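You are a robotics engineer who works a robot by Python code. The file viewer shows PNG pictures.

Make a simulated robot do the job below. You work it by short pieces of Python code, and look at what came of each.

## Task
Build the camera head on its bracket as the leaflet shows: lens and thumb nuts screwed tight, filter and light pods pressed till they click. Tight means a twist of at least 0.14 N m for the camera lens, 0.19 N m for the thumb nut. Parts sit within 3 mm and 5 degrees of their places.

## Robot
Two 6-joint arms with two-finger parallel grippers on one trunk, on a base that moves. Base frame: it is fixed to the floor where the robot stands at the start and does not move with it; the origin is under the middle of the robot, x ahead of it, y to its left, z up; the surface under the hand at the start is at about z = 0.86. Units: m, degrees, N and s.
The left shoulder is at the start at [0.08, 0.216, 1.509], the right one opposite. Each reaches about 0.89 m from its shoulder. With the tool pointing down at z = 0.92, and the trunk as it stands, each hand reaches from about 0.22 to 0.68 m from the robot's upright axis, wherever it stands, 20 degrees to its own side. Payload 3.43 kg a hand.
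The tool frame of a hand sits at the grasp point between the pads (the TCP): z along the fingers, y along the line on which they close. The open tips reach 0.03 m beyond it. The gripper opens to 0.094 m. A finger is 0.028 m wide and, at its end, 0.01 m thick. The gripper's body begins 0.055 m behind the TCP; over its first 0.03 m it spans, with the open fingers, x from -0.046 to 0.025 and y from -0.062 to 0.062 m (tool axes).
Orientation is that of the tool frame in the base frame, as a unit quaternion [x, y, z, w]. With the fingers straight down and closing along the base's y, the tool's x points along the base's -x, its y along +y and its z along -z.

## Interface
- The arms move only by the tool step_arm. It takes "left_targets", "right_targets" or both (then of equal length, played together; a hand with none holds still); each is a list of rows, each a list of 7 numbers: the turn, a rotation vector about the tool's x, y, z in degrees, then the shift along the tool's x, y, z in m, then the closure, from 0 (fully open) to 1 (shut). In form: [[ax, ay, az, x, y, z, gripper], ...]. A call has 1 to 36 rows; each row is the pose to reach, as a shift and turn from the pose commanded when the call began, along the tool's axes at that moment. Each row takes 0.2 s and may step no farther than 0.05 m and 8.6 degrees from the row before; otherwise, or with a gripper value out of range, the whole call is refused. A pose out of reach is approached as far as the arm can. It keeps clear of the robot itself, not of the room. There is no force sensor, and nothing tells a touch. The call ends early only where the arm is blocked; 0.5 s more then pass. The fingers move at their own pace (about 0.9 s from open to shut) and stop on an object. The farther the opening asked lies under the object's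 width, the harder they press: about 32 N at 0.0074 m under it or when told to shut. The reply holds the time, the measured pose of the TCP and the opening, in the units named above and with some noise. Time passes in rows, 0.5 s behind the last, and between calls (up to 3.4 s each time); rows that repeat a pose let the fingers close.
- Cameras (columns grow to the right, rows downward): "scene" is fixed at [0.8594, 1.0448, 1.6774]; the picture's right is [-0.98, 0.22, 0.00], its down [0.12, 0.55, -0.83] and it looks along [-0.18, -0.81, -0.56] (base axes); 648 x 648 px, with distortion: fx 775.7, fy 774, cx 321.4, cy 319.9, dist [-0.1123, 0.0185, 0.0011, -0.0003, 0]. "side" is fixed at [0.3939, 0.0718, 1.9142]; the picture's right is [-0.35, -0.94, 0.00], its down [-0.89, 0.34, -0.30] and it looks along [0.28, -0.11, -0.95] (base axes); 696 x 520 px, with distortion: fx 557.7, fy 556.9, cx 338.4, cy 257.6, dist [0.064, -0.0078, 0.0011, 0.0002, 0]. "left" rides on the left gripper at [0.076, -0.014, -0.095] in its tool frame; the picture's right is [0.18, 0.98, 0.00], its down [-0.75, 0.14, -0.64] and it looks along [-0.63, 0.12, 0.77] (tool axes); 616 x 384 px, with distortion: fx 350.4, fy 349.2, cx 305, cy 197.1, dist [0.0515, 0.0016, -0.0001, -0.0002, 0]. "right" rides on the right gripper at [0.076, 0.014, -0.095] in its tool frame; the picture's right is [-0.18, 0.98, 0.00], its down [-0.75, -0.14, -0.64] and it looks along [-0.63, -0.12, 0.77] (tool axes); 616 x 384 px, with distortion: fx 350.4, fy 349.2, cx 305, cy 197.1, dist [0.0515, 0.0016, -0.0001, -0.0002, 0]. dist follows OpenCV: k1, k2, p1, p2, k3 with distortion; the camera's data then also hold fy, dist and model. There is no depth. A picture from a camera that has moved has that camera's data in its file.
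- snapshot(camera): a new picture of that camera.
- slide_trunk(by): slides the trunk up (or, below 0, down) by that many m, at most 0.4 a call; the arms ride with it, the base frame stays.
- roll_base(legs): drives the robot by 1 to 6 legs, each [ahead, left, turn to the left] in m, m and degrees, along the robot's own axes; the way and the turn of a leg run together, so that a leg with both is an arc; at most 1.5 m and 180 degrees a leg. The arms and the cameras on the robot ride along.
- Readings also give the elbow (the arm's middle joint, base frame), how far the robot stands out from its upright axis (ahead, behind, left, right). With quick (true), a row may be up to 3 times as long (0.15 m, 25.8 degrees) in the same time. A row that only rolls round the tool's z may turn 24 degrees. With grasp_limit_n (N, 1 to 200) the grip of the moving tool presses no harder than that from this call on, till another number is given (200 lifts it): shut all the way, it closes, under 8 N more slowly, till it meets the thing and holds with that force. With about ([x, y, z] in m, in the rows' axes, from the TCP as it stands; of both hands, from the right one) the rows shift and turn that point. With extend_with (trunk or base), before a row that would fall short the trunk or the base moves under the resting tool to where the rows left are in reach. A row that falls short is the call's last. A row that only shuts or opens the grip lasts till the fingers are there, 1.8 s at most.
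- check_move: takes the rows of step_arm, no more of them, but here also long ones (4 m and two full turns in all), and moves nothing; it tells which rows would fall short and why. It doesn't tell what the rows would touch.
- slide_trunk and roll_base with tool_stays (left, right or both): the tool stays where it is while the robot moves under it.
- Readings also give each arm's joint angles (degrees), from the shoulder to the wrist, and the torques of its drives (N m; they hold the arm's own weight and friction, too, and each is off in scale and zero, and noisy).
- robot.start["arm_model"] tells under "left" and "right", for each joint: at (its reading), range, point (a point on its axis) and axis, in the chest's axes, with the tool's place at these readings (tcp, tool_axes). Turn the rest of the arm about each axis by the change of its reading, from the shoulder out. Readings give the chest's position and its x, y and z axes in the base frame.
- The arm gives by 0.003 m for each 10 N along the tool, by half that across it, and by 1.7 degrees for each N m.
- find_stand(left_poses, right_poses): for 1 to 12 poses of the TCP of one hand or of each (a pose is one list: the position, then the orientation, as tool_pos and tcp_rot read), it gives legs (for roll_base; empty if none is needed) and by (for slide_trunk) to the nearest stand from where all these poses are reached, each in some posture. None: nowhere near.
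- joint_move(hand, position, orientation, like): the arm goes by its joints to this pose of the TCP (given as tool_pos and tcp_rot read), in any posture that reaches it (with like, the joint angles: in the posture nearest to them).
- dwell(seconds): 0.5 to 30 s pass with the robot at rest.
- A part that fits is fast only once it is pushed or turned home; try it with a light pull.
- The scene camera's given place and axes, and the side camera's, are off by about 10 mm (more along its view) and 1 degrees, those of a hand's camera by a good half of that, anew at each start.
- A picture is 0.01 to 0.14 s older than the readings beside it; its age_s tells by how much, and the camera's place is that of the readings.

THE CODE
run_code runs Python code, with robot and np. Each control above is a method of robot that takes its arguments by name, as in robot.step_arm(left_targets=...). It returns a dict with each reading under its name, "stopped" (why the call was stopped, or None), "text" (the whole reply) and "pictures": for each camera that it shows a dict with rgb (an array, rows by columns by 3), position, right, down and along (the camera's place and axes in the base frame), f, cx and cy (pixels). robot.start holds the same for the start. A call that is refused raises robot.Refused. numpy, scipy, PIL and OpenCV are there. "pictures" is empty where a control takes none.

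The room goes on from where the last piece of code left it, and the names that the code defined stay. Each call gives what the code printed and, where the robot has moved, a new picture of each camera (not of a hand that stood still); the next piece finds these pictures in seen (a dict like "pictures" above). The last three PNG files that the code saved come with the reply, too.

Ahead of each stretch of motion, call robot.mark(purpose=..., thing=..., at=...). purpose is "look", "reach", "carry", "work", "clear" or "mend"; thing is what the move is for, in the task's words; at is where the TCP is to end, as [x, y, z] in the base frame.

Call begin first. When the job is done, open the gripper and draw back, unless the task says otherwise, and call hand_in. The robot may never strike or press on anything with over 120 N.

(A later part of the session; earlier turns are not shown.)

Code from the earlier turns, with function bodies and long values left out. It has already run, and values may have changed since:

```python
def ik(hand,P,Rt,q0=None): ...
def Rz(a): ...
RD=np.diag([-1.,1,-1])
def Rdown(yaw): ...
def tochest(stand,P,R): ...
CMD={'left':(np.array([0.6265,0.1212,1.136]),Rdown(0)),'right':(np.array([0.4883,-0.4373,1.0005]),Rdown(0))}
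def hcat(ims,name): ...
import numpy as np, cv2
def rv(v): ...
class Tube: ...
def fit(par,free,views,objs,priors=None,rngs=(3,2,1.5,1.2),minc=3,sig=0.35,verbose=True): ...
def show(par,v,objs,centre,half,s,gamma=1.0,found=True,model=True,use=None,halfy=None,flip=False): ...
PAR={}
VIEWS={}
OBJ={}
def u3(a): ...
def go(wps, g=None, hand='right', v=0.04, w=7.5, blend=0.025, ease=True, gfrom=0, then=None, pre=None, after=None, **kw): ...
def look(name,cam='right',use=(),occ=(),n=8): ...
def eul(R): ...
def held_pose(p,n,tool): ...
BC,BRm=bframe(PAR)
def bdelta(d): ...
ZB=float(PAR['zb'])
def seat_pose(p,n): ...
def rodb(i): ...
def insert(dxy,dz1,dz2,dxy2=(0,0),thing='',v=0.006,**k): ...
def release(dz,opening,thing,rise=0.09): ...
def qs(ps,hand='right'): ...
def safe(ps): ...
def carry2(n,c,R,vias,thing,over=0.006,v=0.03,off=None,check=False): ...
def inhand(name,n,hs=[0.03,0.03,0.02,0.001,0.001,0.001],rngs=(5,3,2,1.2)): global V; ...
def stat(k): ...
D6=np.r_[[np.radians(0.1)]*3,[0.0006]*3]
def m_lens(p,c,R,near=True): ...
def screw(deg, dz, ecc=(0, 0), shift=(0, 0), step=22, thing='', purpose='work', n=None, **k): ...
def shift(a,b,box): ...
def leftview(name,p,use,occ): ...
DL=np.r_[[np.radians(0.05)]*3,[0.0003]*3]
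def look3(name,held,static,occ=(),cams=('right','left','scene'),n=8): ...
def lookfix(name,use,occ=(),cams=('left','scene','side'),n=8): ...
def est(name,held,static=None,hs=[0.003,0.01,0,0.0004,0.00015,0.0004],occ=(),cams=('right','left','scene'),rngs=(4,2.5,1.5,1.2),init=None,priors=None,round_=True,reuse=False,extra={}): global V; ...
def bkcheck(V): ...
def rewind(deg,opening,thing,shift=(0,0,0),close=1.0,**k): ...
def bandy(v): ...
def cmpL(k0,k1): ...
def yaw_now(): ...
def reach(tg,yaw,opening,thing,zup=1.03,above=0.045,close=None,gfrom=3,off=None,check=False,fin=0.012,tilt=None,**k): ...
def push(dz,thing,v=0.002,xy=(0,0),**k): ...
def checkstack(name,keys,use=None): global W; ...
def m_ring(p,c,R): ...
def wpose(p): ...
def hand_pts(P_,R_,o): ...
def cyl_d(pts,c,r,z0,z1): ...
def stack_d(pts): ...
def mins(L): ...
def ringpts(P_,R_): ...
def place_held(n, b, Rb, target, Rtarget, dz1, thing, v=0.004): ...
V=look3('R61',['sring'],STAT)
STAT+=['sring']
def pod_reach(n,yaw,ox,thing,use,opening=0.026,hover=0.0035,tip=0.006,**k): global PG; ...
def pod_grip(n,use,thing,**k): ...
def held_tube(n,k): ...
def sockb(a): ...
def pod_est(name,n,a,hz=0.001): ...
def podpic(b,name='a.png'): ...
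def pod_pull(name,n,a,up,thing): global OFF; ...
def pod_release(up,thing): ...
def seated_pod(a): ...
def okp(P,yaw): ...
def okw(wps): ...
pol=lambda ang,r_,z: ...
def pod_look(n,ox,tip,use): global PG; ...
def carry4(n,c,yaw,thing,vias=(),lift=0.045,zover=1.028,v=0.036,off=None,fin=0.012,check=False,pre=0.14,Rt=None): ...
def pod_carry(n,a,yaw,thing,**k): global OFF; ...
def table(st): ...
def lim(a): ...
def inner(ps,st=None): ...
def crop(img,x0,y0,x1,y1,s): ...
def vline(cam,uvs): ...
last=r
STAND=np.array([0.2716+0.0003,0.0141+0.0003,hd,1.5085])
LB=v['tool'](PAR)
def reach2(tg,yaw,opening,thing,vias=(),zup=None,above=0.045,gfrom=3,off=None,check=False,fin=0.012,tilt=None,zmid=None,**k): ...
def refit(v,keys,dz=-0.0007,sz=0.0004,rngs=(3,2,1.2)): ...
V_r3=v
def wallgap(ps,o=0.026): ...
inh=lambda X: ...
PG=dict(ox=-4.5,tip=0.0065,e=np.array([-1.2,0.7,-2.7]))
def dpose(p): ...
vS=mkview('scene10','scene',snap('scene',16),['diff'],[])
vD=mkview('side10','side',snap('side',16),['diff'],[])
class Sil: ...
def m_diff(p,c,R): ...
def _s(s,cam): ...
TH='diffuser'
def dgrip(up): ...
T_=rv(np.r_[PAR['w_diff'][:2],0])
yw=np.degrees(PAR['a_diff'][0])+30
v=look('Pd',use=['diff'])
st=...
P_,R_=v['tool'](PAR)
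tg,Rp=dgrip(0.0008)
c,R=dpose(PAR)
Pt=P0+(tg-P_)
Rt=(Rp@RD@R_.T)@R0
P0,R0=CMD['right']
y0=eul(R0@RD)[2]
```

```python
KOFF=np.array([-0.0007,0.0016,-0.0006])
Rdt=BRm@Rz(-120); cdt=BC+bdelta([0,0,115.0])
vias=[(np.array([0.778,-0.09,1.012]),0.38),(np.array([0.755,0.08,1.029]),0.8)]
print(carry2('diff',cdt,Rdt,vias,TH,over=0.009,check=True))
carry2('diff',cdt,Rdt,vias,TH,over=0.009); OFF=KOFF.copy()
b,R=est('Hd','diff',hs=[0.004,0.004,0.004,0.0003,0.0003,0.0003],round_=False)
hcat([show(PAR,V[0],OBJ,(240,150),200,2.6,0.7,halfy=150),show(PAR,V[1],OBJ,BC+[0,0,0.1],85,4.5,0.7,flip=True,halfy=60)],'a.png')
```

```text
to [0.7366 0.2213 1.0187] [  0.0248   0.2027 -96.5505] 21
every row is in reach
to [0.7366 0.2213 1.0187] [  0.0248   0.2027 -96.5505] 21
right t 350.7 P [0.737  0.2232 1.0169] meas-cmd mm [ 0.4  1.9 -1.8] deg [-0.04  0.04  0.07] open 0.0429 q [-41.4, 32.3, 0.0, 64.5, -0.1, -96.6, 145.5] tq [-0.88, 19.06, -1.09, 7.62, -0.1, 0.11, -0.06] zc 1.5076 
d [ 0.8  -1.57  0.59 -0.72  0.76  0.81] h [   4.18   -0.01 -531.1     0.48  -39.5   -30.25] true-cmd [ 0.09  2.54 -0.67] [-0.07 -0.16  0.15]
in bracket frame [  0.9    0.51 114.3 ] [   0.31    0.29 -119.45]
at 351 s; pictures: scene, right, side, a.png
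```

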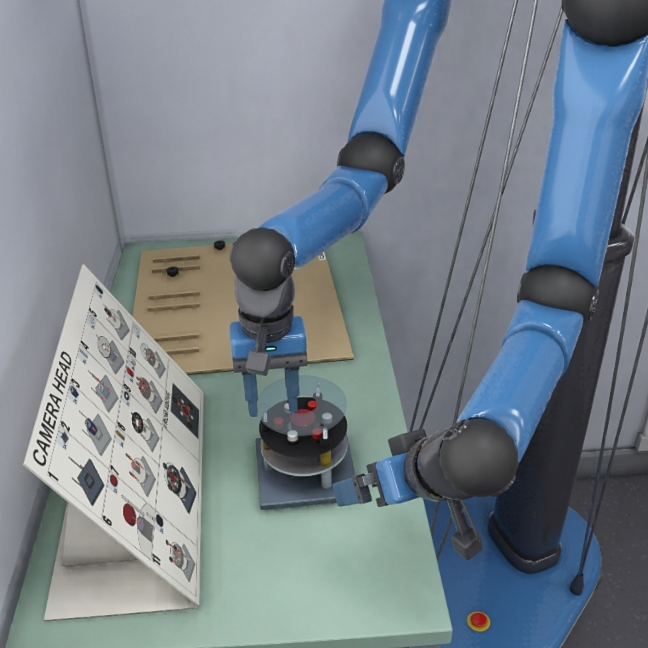

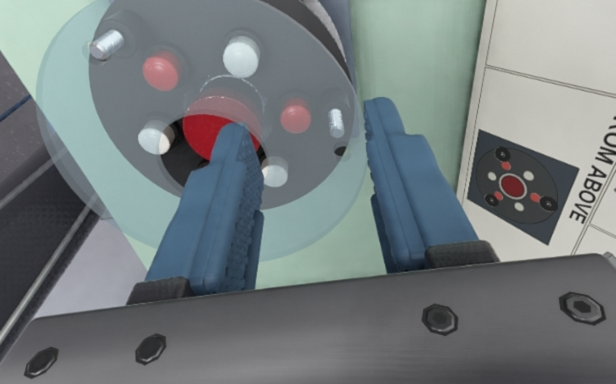

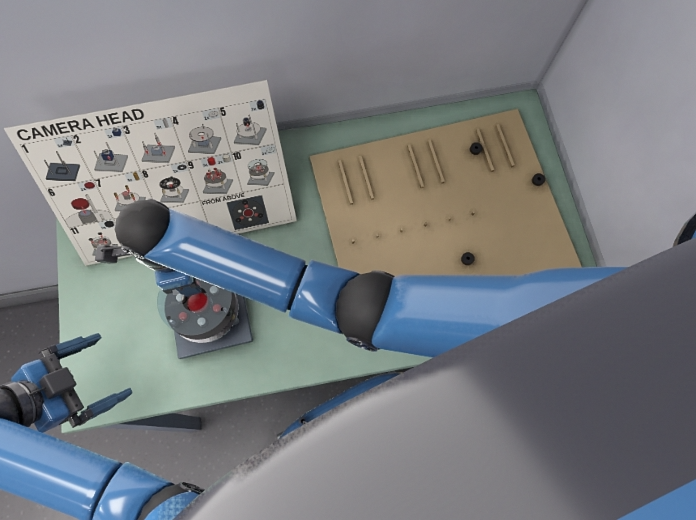

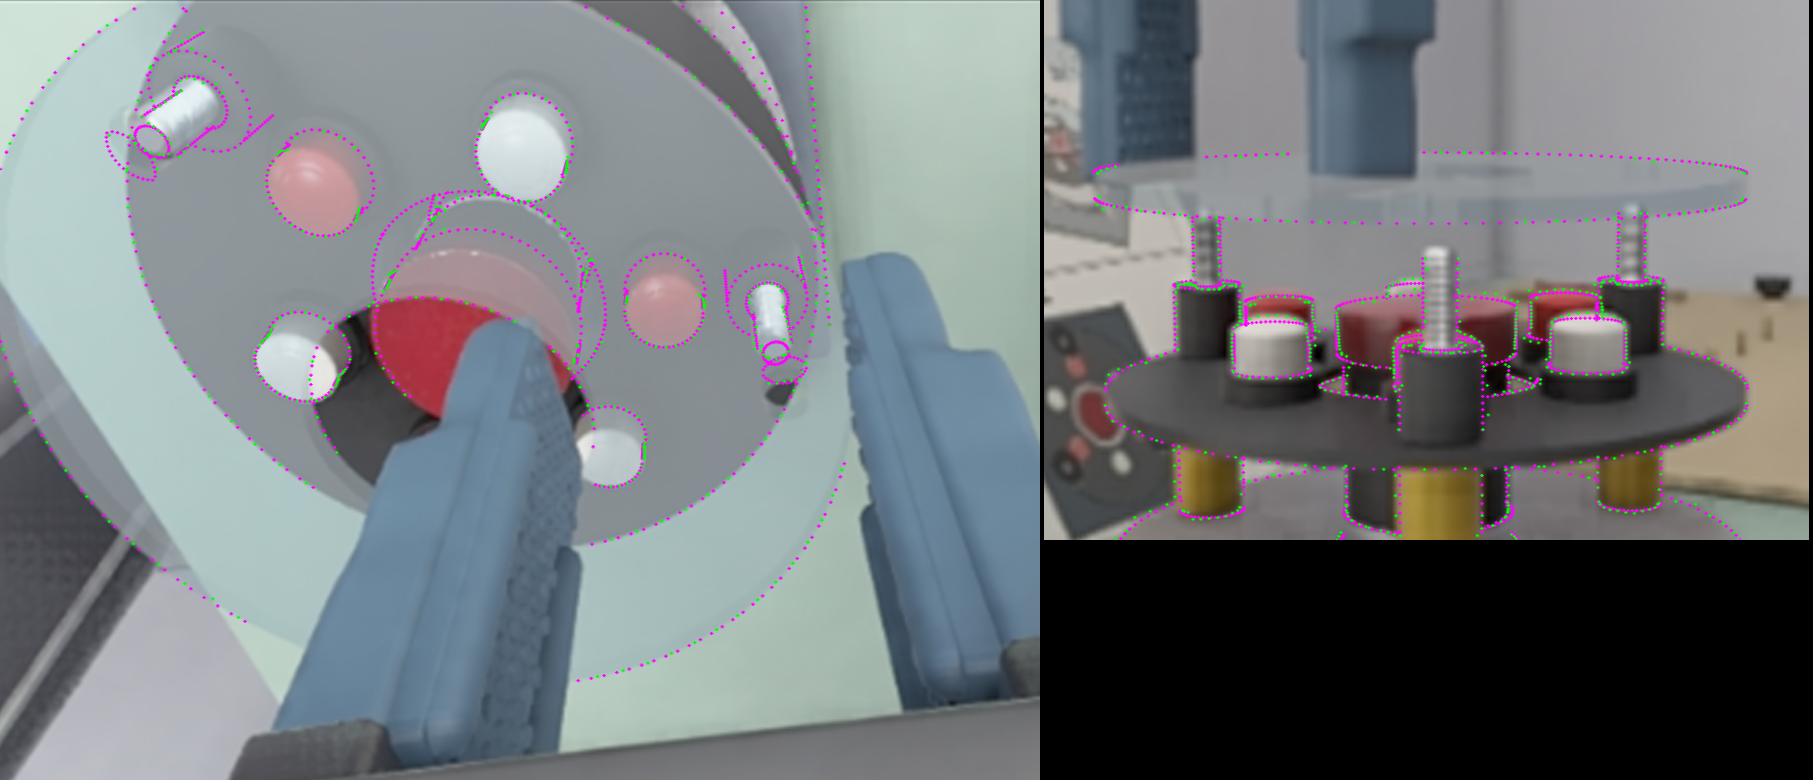

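```python
im=V[0]['img']
hcat([crop(im,60,15,140,85,7),crop(im,305,95,385,175,7),crop(VIEWS['Gd2']['img'],305,95,385,175,7)],'a.png')
cam=V[0]['cam'](PAR); c,R=held_pose(PAR,'diff',V[0]['tool'](PAR))
def ondisc(cam,uv,c,R,h):
    d=cam.ray(np.array(uv,float)); n=R[:,2]; X=cam.t+d*((c+h*n-cam.t)@n)/(d@n); p=(X-c)@R*1000; return p,np.hypot(*p[:2]),np.degrees(np.arctan2(p[1],p[0]))
print(ondisc(cam,(340,152),c,R,0.0023))
```

```text
(array([-21.5725,  46.4259,   2.3   ]), np.float64(51.19318372988635), np.float64(114.92267597016912))
at 351 s; pictures: a.png
```

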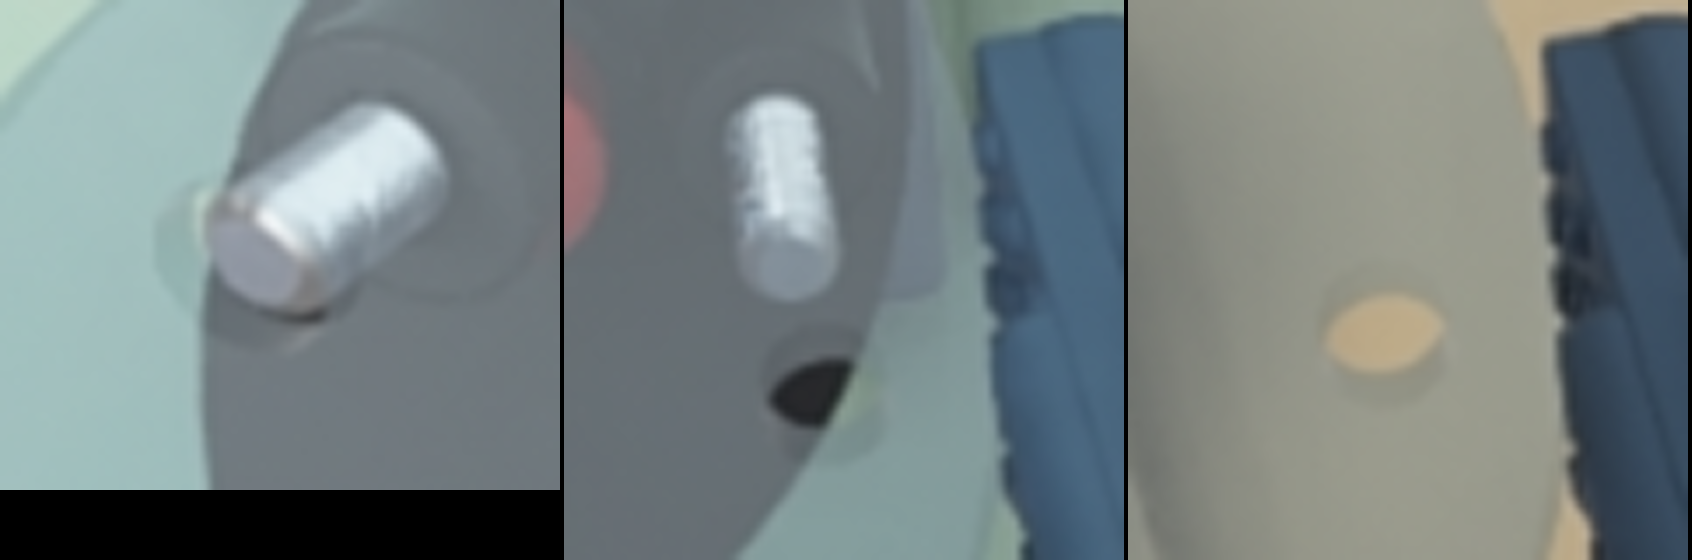

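```python
PAR['h_diff'][2]-=np.radians(4.7)
b,R=est('Hd2','diff',hs=[0.004,0.004,0.02,0.0003,0.0003,0.0003],round_=False,rngs=(2.5,1.5,1.2,1.2))
hcat([show(PAR,V[0],OBJ,(100,50),40,8,0.7),show(PAR,V[0],OBJ,(340,140),40,8,0.7),show(PAR,V[1],OBJ,BC+[0,0,0.1],85,4.5,0.7,flip=True,halfy=60)],'a.png')
def holes(b,R):
    return [np.round((b+R@(52*u3(k*2*np.pi/3)))[:2]-min([rodb(i)[:2] for i in range(3)],key=lambda r_:np.linalg.norm(r_-(b+R@(52*u3(k*2*np.pi/3)))[:2])),2) for k in range(3)]
print(holes(b,R),[rodb(i) for i in range(3)],PAR['rod'])
```

```text
d [ 0.11 -1.79  0.23 -0.72  0.83  0.86] h [   4.18    0.7  -611.79    0.47  -39.48  -30.27] true-cmd [ 0.09  2.61 -0.62] [-0.11 -0.17  0.13]
in bracket frame [  0.92   0.57 114.31] [   0.31    0.32 -124.09]
[array([-2.24,  2.52]), array([ 0.81, -3.14]), array([4.19, 2.33])] [array([ 51.977 ,   0.    , 109.8561]), array([-25.9885, -45.0134, 109.8561]), array([-25.9885,  45.0134, 109.8561])] [0.052  0.0029 0.1099]
at 351 s; pictures: none, as the robot has not moved
```

```python
hcat([show(PAR,V[0],OBJ,(100,50),40,8,0.7),show(PAR,V[0],OBJ,(340,140),40,8,0.7)],'b.png'); print(last['right_opening'])
```

```text
0.0429
at 351 s; pictures: b.png
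```

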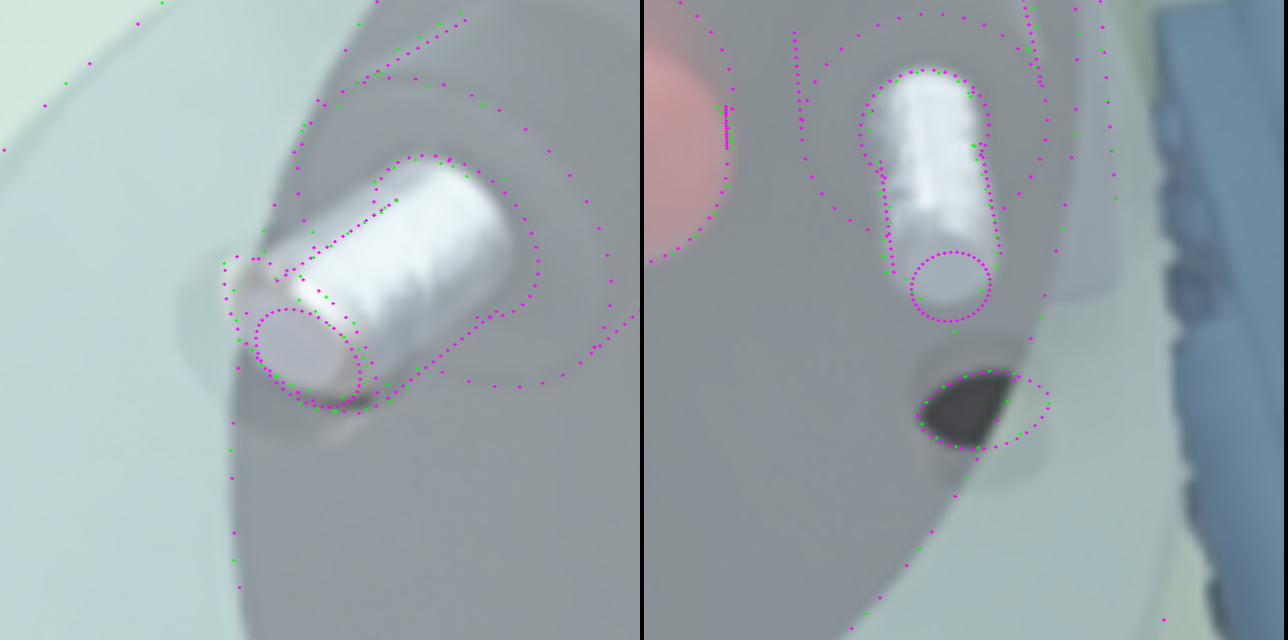

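```python
place_held('diff',b,R,[0,0,112.3],Rz(-120),-1.0,TH)
b,R=est('Hd3','diff',hs=[0.004,0.004,0.02,0.0003,0.0003,0.0003],round_=False,rngs=(3,2,1.2,1.2)); print(holes(b,R))
hcat([show(PAR,V[0],OBJ,(95,55),40,6,0.7),show(PAR,V[0],OBJ,(340,140),40,6,0.7),show(PAR,V[1],OBJ,BC+[0,0,0.1],85,4,0.7,flip=True,halfy=60)],'a.png')
```

```text
right t 351.7 P [0.7366 0.2255 1.0158] meas-cmd mm [ 0.8  1.8 -0.9] deg [-0.13 -0.21  0.03] open 0.0429 q [-41.7, 32.4, 0.0, 63.9, -0.1, -96.1, 141.9] tq [-0.98, 19.8, -0.03, 7.6, 0.01, 0.13, -0.01] zc 1.5076 
d [ 2.78 -0.37 -0.6  -1.12  1.34  0.34] h [   5.28    1.51 -608.81    0.47  -39.48  -30.2 ] true-cmd [-0.65  2.26 -0.93] [ 0.02 -0.2  -0.03]
in bracket frame [ -0.69  -0.27 112.06] [   0.31    0.49 -119.98]
[array([-0.68, -0.29]), array([-0.66, -0.25]), array([-0.71, -0.25])]
at 352 s; pictures: scene, right, side, a.png
```

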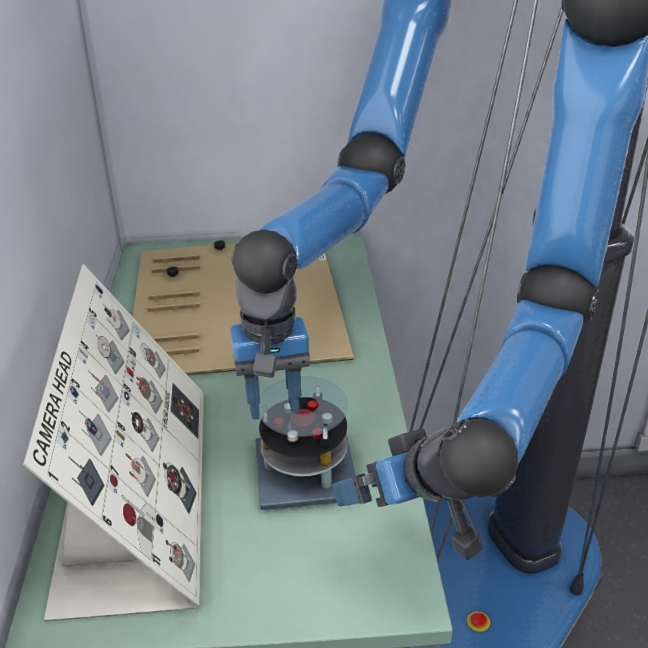

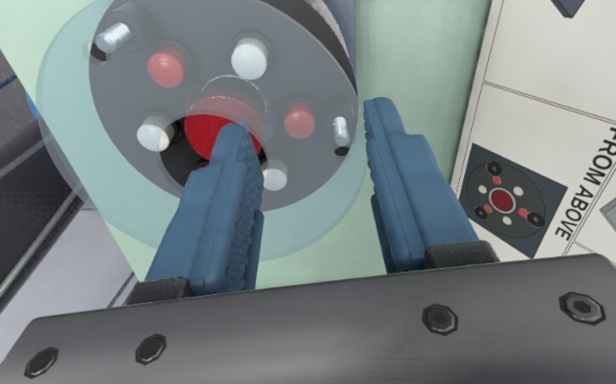

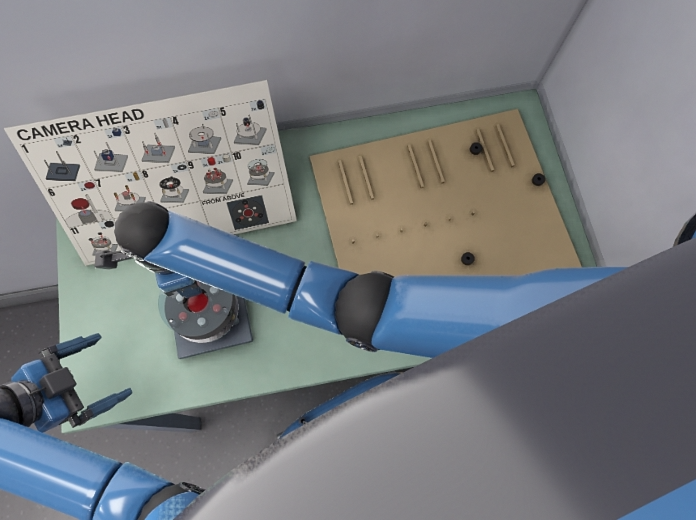

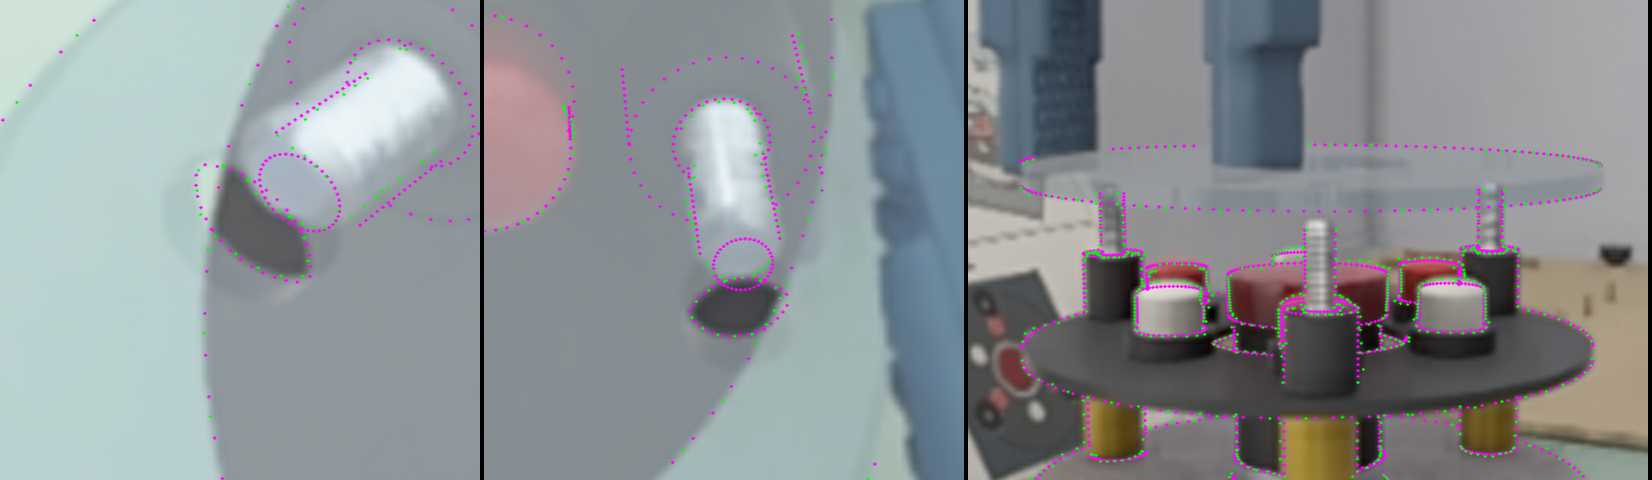

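```python
insert((0.55,0.25),-0.5,-6.5,thing=TH,v=0.002)
b,R=est('Hd4','diff',hs=[0.02,0.02,0.02,0.0005,0.0005,0.001],round_=False,rngs=(3,2,1.2,1.2)); print(holes(b,R))
hcat([show(PAR,V[0],OBJ,(95,55),40,6,0.7),show(PAR,V[0],OBJ,(340,140),40,6,0.7),show(PAR,V[1],OBJ,BC+[0,0,0.1],85,4,0.7,flip=True,halfy=60)],'a.png')
```

```text
right t 353.0 P [0.7357 0.226  1.0098] meas-cmd mm [-0.7  2.1 -0.4] deg [ 0.04 -0.21  0.03] open 0.0429 q [-41.7, 32.4, 0.0, 62.9, 0.0, -95.0, 141.9] tq [0.67, 17.85, -0.17, 7.32, -0.15, -0.08, -0.01] zc 1.5082 
d [ 2.48 -1.21 -0.2  -0.49  0.92  0.09] h [   7.18    0.3  -604.79    0.45  -39.47  -30.12] true-cmd [-1.31  2.43 -0.66] [ 0.12 -0.23 -0.02]
in bracket frame [ -0.8    0.14 105.89] [   0.4     0.55 -119.75]
[array([-0.61,  0.  ]), array([-0.78,  0.36]), array([-1.  ,  0.04])]
at 353 s; pictures: scene, right, side, a.png
```

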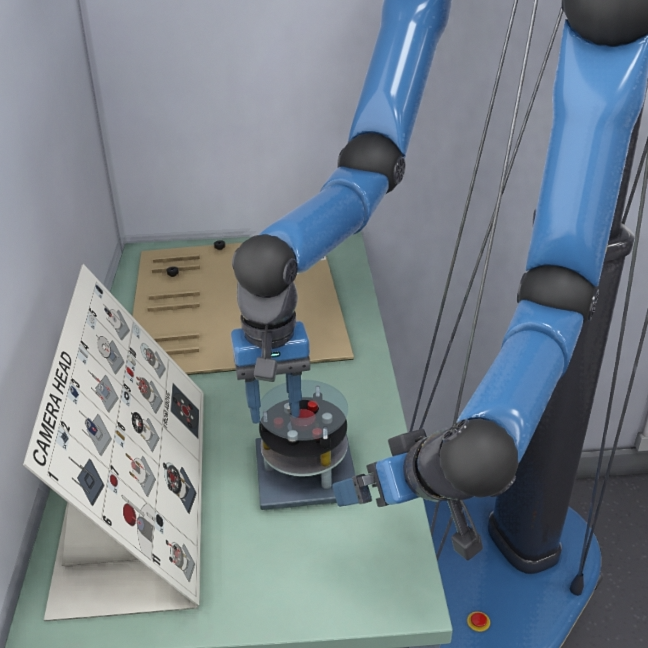

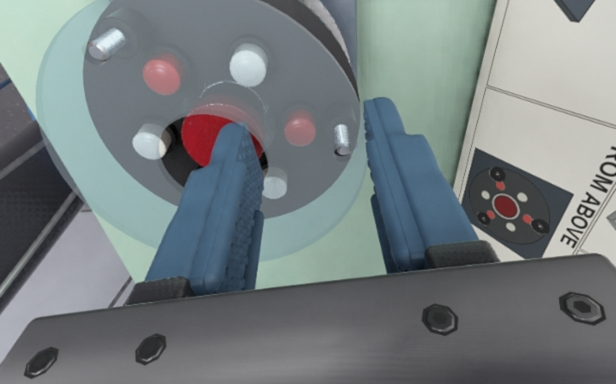

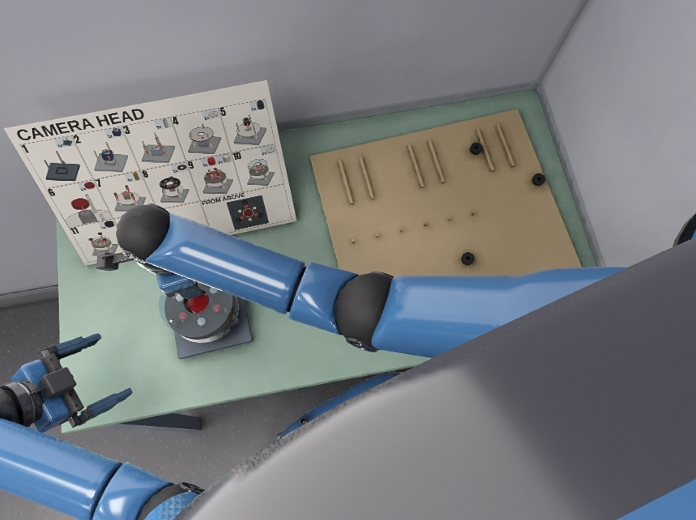

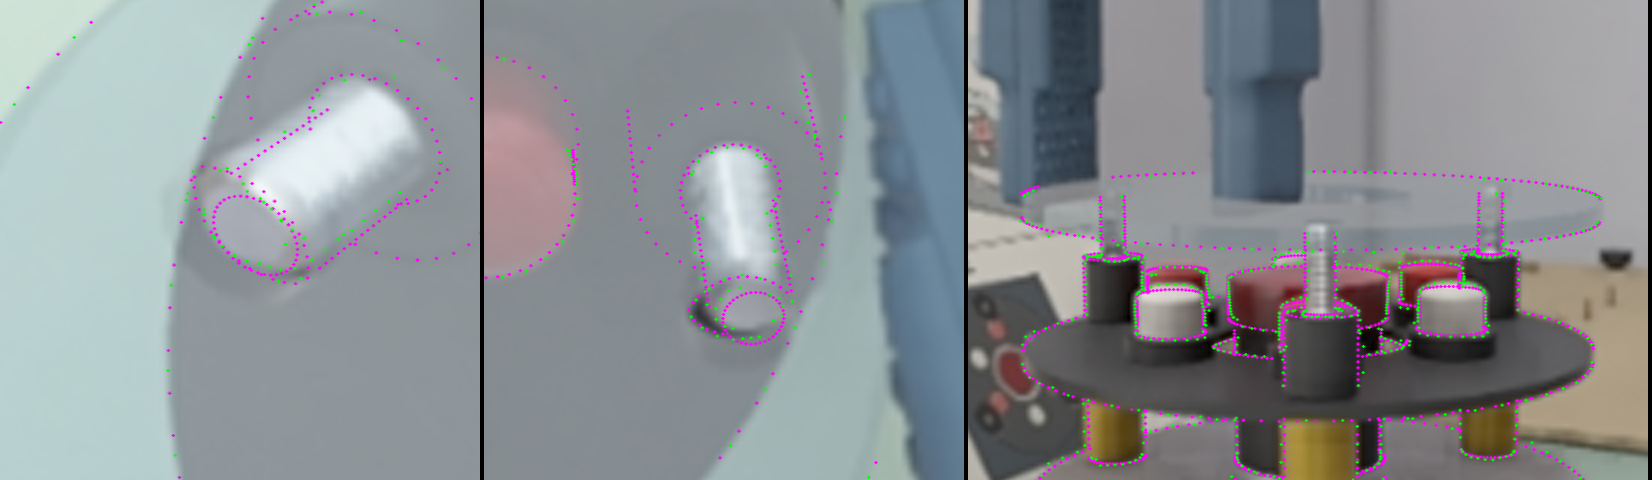

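```python
insert((0.7,-0.1),-2.0,-12.7,thing=TH,v=0.003)
b,R=est('Hd5','diff',hs=[0.02,0.02,0.02,0.0005,0.0005,0.001],round_=False,rngs=(3,2,1.2,1.2)); print(holes(b,R))
hcat([show(PAR,V[0],OBJ,(95,55),40,6,0.7),show(PAR,V[0],OBJ,(340,140),40,6,0.7),show(PAR,V[1],OBJ,BC+[0,0,0.1],85,4,0.7,flip=True,halfy=60)],'a.png')
```

```text
right t 354.7 P [0.7364 0.2256 0.9966] meas-cmd mm [-0.7  1.9 -0.9] deg [ 0.04 -0.21  0.03] open 0.0429 q [-41.6, 32.5, 0.0, 60.3, 0.0, -92.5, 141.8] tq [-0.37, 17.57, -0.08, 6.88, -0.26, -0.39, -0.02] zc 1.5082 
d [ 2.43 -1.9   0.27 -0.73  1.17  0.16] h [   5.84    1.29 -608.      0.46  -39.49  -30.24] true-cmd [-1.27  2.55 -0.59] [ 0.1  -0.33 -0.02]
in bracket frame [-0.03  0.15 93.06] [   0.4     0.63 -119.93]
[array([0.01, 0.1 ]), array([-0.01,  0.2 ]), array([-0.09,  0.14])]
at 355 s; pictures: scene, right, side, a.png
```

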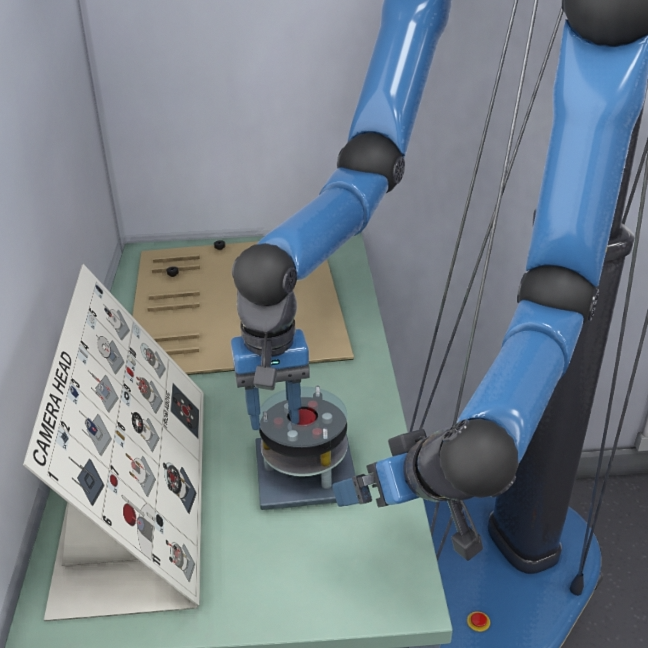

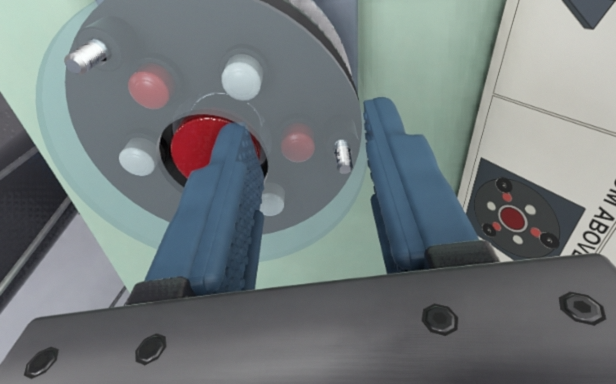

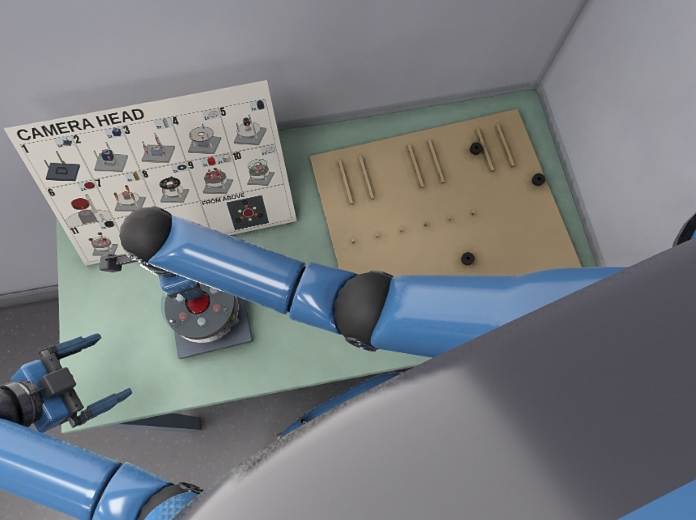

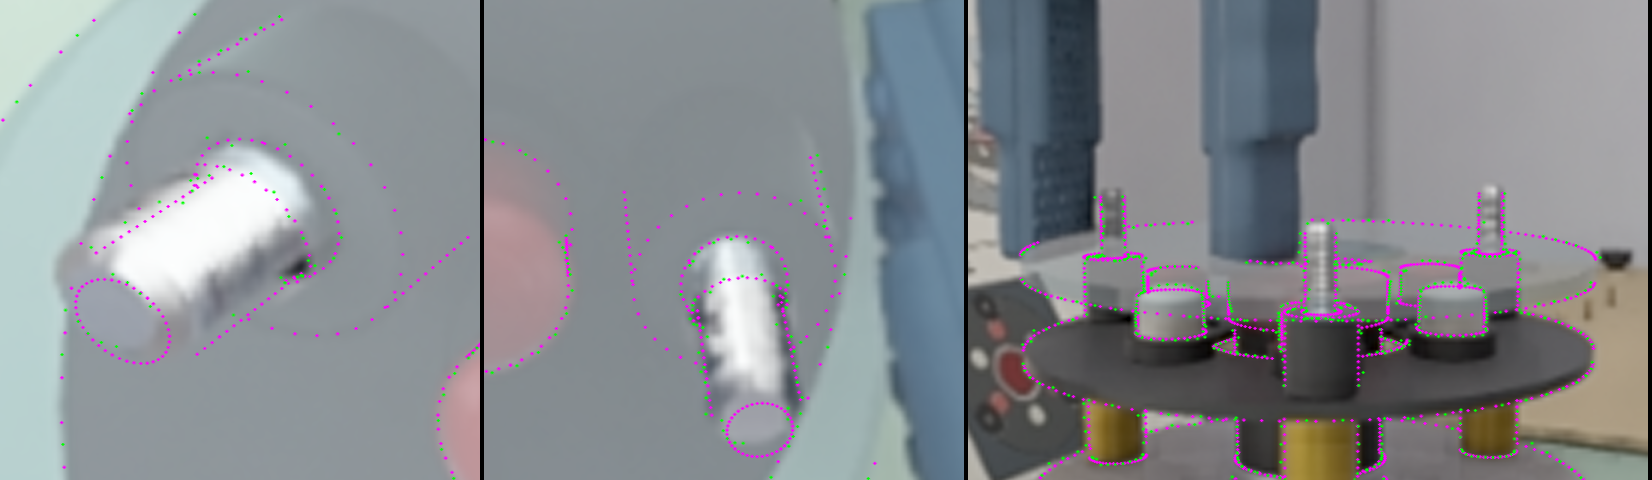

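```python
release(0,0.053,TH,rise=0.035)
PAR['s_diff']=np.array([0,0,np.radians(-120),0,0,0.093])
OBJ['sdiff']=lambda p,v:m_diff(p,*seat_pose(p,'diff'))
W=lookfix('Sd',STAT+['sdiff'],cams=('left','scene'))
sd,st=fit(PAR,{'d_SdL':DL,'s_diff':[0.005,0.005,0,0.0007,0.0007,0.001],'dim_diff':[0,0,0.0005,0]},W,OBJ,rngs=(2,1.5,1.2)); print(PAR['s_diff']*1000,PAR['dim_diff']*1000)
hcat([show(PAR,W[0],OBJ,BC+[0,0,0.1],85,6,0.7,flip=True,halfy=50,model=False,found=False)],'a.png')
```

```text
[   11.83      -1.7056 -2094.3951     0.2719    -0.6226    92.5893] [61.9312 22.1055  4.5565  3.7382]
at 356 s; pictures: scene, right, side, a.png
```

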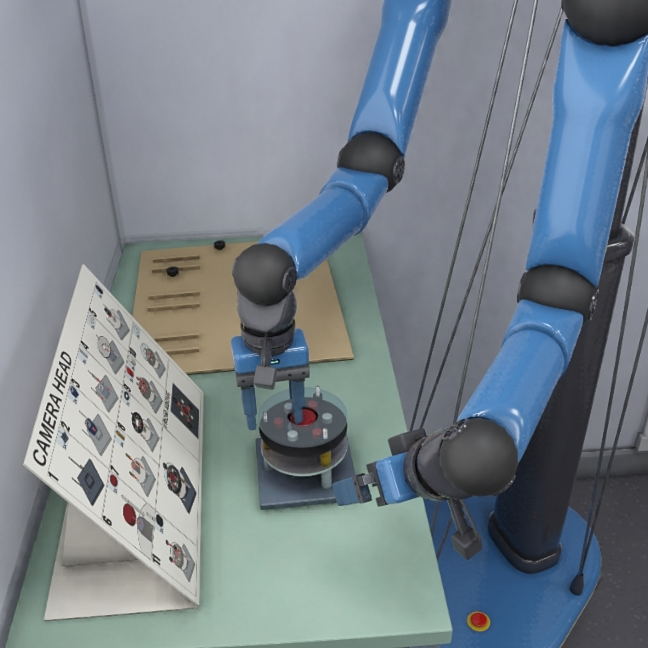

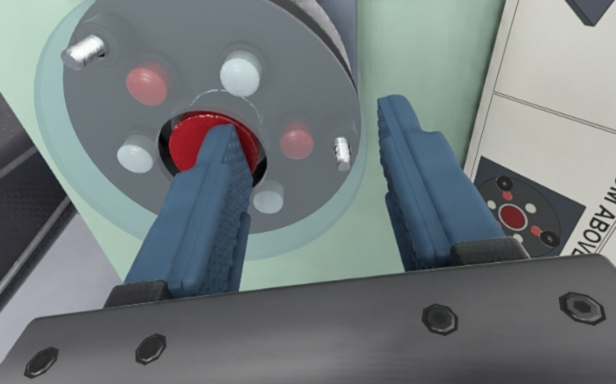

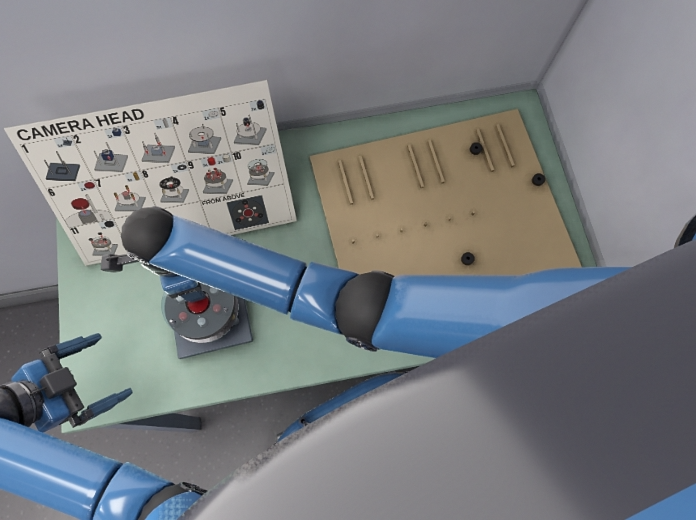

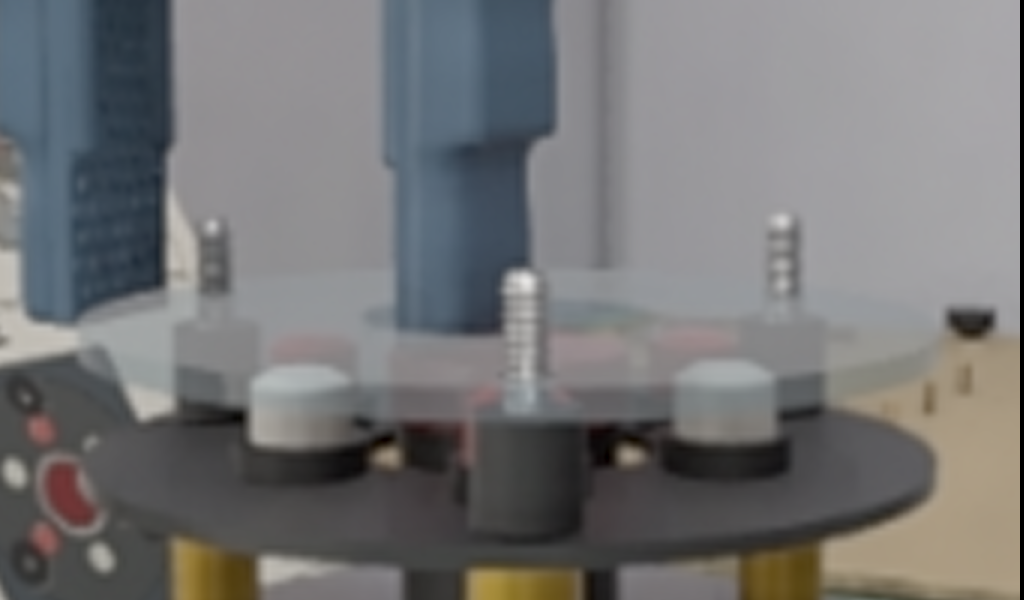

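```python
PAR['s_diff'][:2]=[0.004,0.003]; PAR['s_diff'][5]=0.0929
class Poly:
    def __init__(s,c,r,h,R,N=12,top_all=True):
        s.c=np.array(c); s.r=r; s.h=h; s.R=R; s.N=N; s.occ=True; s.e='t'; s.ta=top_all; s.tube=Tube(c,r*np.cos(np.pi/N)-0.0001,h,0,R,e='')
    def samples(s,cam):
        N=s.N; a=np.arange(N)*2*np.pi/N; nrm=np.c_[np.cos(a),np.sin(a),np.zeros(N)]; tg=np.c_[-nrm[:,1],nrm[:,0],np.zeros(N)]
        ap=s.r*np.cos(np.pi/N); hl=s.r*np.sin(np.pi/N); o=(cam.t-s.c)@s.R; face=(nrm@o)>ap; P=[];T=[];M=[]
        up=o[2]>s.h; dn=o[2]<0
        for f in (-0.5,0,0.5):
            q=ap*nrm+f*hl*tg
            P+=[q+[0,0,s.h],q]; T+=[tg,tg]; M+=[(np.ones(N,bool) if s.ta else ~face) if up else face, ~face if dn else face]
        sil=face!=np.roll(face,-1)
        for f in (0.2,0.4,0.6,0.8):
            P.append(ap*nrm+hl*tg+[0,0,f*s.h]); T.append(np.tile([0,0,1.],(N,1))); M.append(sil)
        return s.c+np.vstack(P)@s.R.T,np.vstack(T)@s.R.T,np.concatenate(M)
    def hits(s,P,o,eps=0.0003): return s.tube.hits(P,o,eps)
PAR['dim_nut']=np.array([0.0122,0.0031,0.0137,0.005,0.008])   # corner radius, bore, height, neck height, neck radius
def m_nut(p,c,R,ta=True):
    ro,ri,h,h0,rn=p['dim_nut']; z=R[:,2]
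    return [Poly(c+h0*z,ro,h-h0,R,top_all=ta),Tube(c+(h-1e-5)*z,ri,1e-5,0,R,e='t',n=16,occ=False),Tube(c,rn,h0,0,R,e='bs',n=24)]
for n in ('n1','n2','n3'):
    PAR['a_'+n]=np.array([0.0]); OBJ['q'+n]=(lambda n:lambda p,v:m_nut(p,np.array([*p['xy_'+n],ZB]),Rz(np.degrees(p['a_'+n][0]))))(n)
NV={'n1':['Pw1b','Gw1'],'n2':['Pr3_','Gr3','Pd','Gd'],'n3':['Pw3_','Gw3','Gw2']}
for n,ks in NV.items():
    vs=[VIEWS[k] for k in ks if k!='Gd']
    for v_ in vs: v_['use']=['q'+n]
    best=[]
    for a0 in (0,7.5,15,22.5):
        PAR['a_'+n][0]=np.radians(a0); xy=PAR['xy_'+n].copy()
        sd,st=fit(PAR,{'a_'+n:0.2,'xy_'+n:0.001},vs,OBJ,rngs=(2,1.5,1.2),verbose=False); best.append((np.mean([s[3] for s in st]),np.degrees(PAR['a_'+n][0])%30,PAR['xy_'+n].copy())); PAR['xy_'+n]=xy
    best.sort(key=lambda x:x[0]); print(n,[(round(float(x[0]),2),round(float(x[1]),1)) for x in best]); PAR['a_'+n][0]=np.radians(best[0][1]); PAR['xy_'+n]=best[0][2]
vs=[VIEWS[k] for ks in NV.values() for k in ks if k!='Gd']
fr={'dim_nut':[0.0005,0.0005,0.0005,0.001,0.002]}; fr.update({'a_'+n:0.1 for n in NV}); fr.update({'xy_'+n:0.001 for n in NV}); fr.update({v_['key']:[0,0,0,0.0005,0.0005,0.0005] for v_ in vs})
sd,st=fit(PAR,fr,vs,OBJ,rngs=(2.5,1.5,1.2)); print(PAR['dim_nut']*1000,sd['dim_nut']*1000,[(n,PAR['xy_'+n],np.degrees(PAR['a_'+n])) for n in NV])
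hcat([show(PAR,VIEWS[k],OBJ,np.array([*PAR['xy_'+n],ZB+0.007]),48,4,0.55) for n,k in (('n1','Gw1'),('n2','Gr3'),('n2','Pd'),('n3','Gw3'))],'a.png')
```

```text
n1 [(0.19, 4.8), (0.2, 5.0), (0.22, 6.0), (0.27, 27.9)]
n2 [(0.42, 13.5), (0.43, 12.1), (0.47, 17.4), (0.49, 3.3)]
n3 [(0.45, 6.5), (0.45, 5.7), (0.5, 25.1), (0.52, 8.8)]
[12.2035  3.1907 13.0694  4.1319  8.5992] [0.0304 0.0229 0.2023 0.2197 0.1972] [('n1', array([ 0.6227, -0.277 ]), array([5.0024])), ('n2', array([ 0.8381, -0.3933]), array([12.6685])), ('n3', array([ 0.727 , -0.4811]), array([7.4238]))]
Traceback (most recent call last):
  File "code147", line 35, in <module>
    hcat([show(PAR,VIEWS[k],OBJ,np.array([*PAR['xy_'+n],ZB+0.007]),48,4,0.55) for n,k in (('n1','Gw1'),('n2','Gr3'),('n2','Pd'),('n3','Gw3'))],'a.png')
          ~~~~^^^^^^^^^^^^^^^^^^^^^^^^^^^^^^^^^^^^^^^^^^^^^^^^^^^^^^^^^^^^^^^
AttributeError: 'Poly' object has no attribute 'n'. Did you mean: 'N'?
at 356 s; pictures: none, as the robot has not moved
```

```python
Poly.n=12
hcat([show(PAR,VIEWS[k],OBJ,np.array([*PAR['xy_'+n],ZB+0.007]),48,4,0.55) for n,k in (('n1','Gw1'),('n2','Gr3'),('n2','Pd'),('n3','Gw3'))],'a.png')
from scipy.spatial import cKDTree
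def lpts():
    P_,R_=LB; p=hand_pts(P_,R_,0.094); ex=[[x,y,z] for x in np.linspace(-0.05,0.035,6) for y in np.linspace(-0.066,0.066,10) for z in (-0.07,-0.085,-0.1,-0.12,-0.14)]
    return np.vstack([p,np.array(ex)@R_.T+P_])
LT=cKDTree(lpts())
for i in range(3):
    c=BC+bdelta(rodb(i)); m=1
    for z in (1.003,1.025):
        for yw in range(0,360,10): m=min(m,LT.query(hand_pts(np.array([c[0],c[1],z]),Rdown(yw),0.032))[0].min())
    q,e=ik('right',*tochest(STAND,np.array([c[0],c[1],1.015]),Rdown(0)),np.array([-40,20,0,70,0,-90,40.])); print(i,c,'gap to left hand',round(m,3),np.round(q,1),'yaw at j7=-166:',round(q[6]+166,1))
print('n1 margin',inner([(np.array([*PAR['xy_n1'],0.9]),0)]))
```

```text
0 [0.7481 0.2208 0.9832] gap to left hand 0.098 [-40.3  33.5   0.   61.9   0.  -95.4  48. ] yaw at j7=-166: 214.0
1 [0.665  0.1862 0.9832] gap to left hand 0.114 [ -45.    19.1    0.    85.     0.  -104.1   52.7] yaw at j7=-166: 218.7
2 [0.6765 0.2755 0.9832] gap to left hand 0.032 [-49.7  33.5   0.   61.8   0.  -95.4  57.4] yaw at j7=-166: 223.4
n1 margin 0.028089484503050127
at 356 s; pictures: a.png
```

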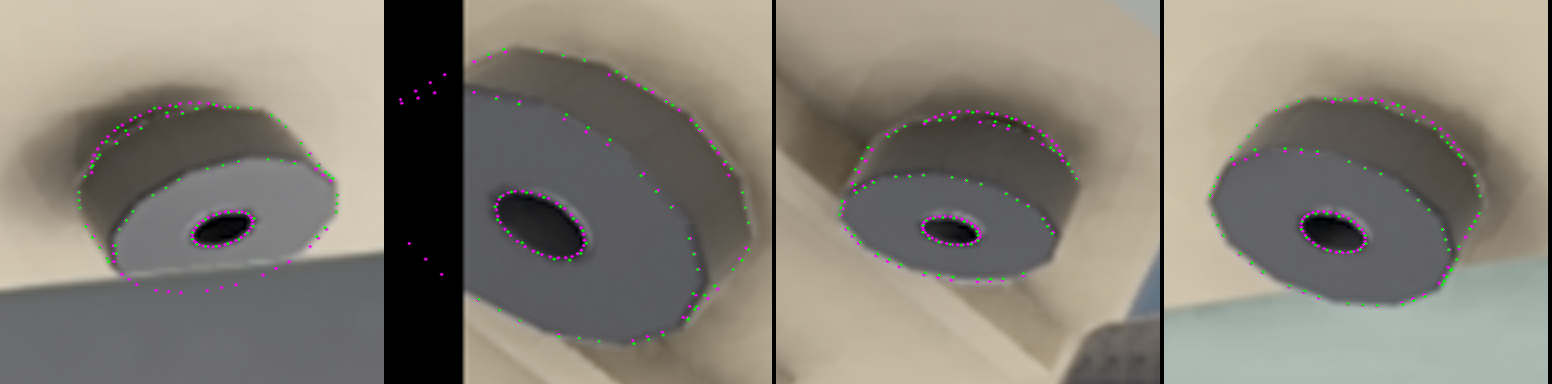

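```python
TH='thumb nut'; STAT.append('sdiff') if 'sdiff' not in STAT else None
PAR['dim_nut']=np.array([0.0122,0.0032,0.0133,0.0045,0.0086]); BOFF=np.array([0.0006,0.0006,-0.0013])
yw=65.0; tg=np.array([*PAR['xy_n1'],ZB+0.03+0.0045+0.004])
c=reach2(tg,yw,0.034,TH,zup=1.03,gfrom=3,check=True); print(c[:3]); print(np.round(qs(c[3])[:,5].min(),1))
reach2(tg,yw,0.034,TH,zup=1.03,gfrom=3)
def nut_look(n,tip=0.0045,use=()):
    global PG,V
    v=look('P'+n,use=['q'+n]+list(use)); V=[v]
    sd,st=fit(PAR,{v['key']:(np.array([0,0,0,0,0,-0.0006]),D6),'xy_'+n:0.002,'a_'+n:0.1},[v],OBJ,rngs=(5,3,2,1.2))
    P_,R_=v['tool'](PAR); p=(np.array([*PAR['xy_'+n],ZB])-P_)@(R_@RD)*1000; ya=(np.degrees(PAR['a_'+n][0])-eul(R_@RD)[2]+15)%30-15
    PG=dict(e=p-[0,0,-30-tip*1000],tip=tip,ya=ya); print('d',np.round(PAR[v['key']]*1000,2),'true-cmd',np.round((P_-CMD['right'][0])*1000,2),np.round(eul(R_@CMD['right'][1].T),2),'to go',PG['e'],'flat off by',ya,st)
    hcat([show(PAR,v,OBJ,np.array([*PAR['xy_'+n],ZB+0.007]),80,5,0.55)],'a.png'); return v
v=nut_look('n1')
```

```text
(25, np.float64(0.02693590665859577), 'every row is in reach')
-108.7
right t 361.0 P [ 0.6225 -0.2781  0.9063] meas-cmd mm [ 0.4 -0.5 -1.7] deg [ 0.19  0.12 -0.16] open 0.0342 q [27.8, -15.1, 0.0, 105.0, 0.1, -90.0, -85.0] tq [-0.81, 4.23, -0.65, 7.34, 0.03, 0.07, -0.02] zc 1.5072 
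d [ 0.6  -0.47 -0.01 -0.05  0.02 -1.07] true-cmd [-0.11 -0.38 -3.06] [ 0.23  0.11 -0.13] to go [ 1.1178 -0.9178 -2.2372] flat off by 2.3824339998479402 [('Pn1', 'qn1', 75, np.float64(0.3093857133517036))]
at 361 s; pictures: scene, right, side, a.png
```

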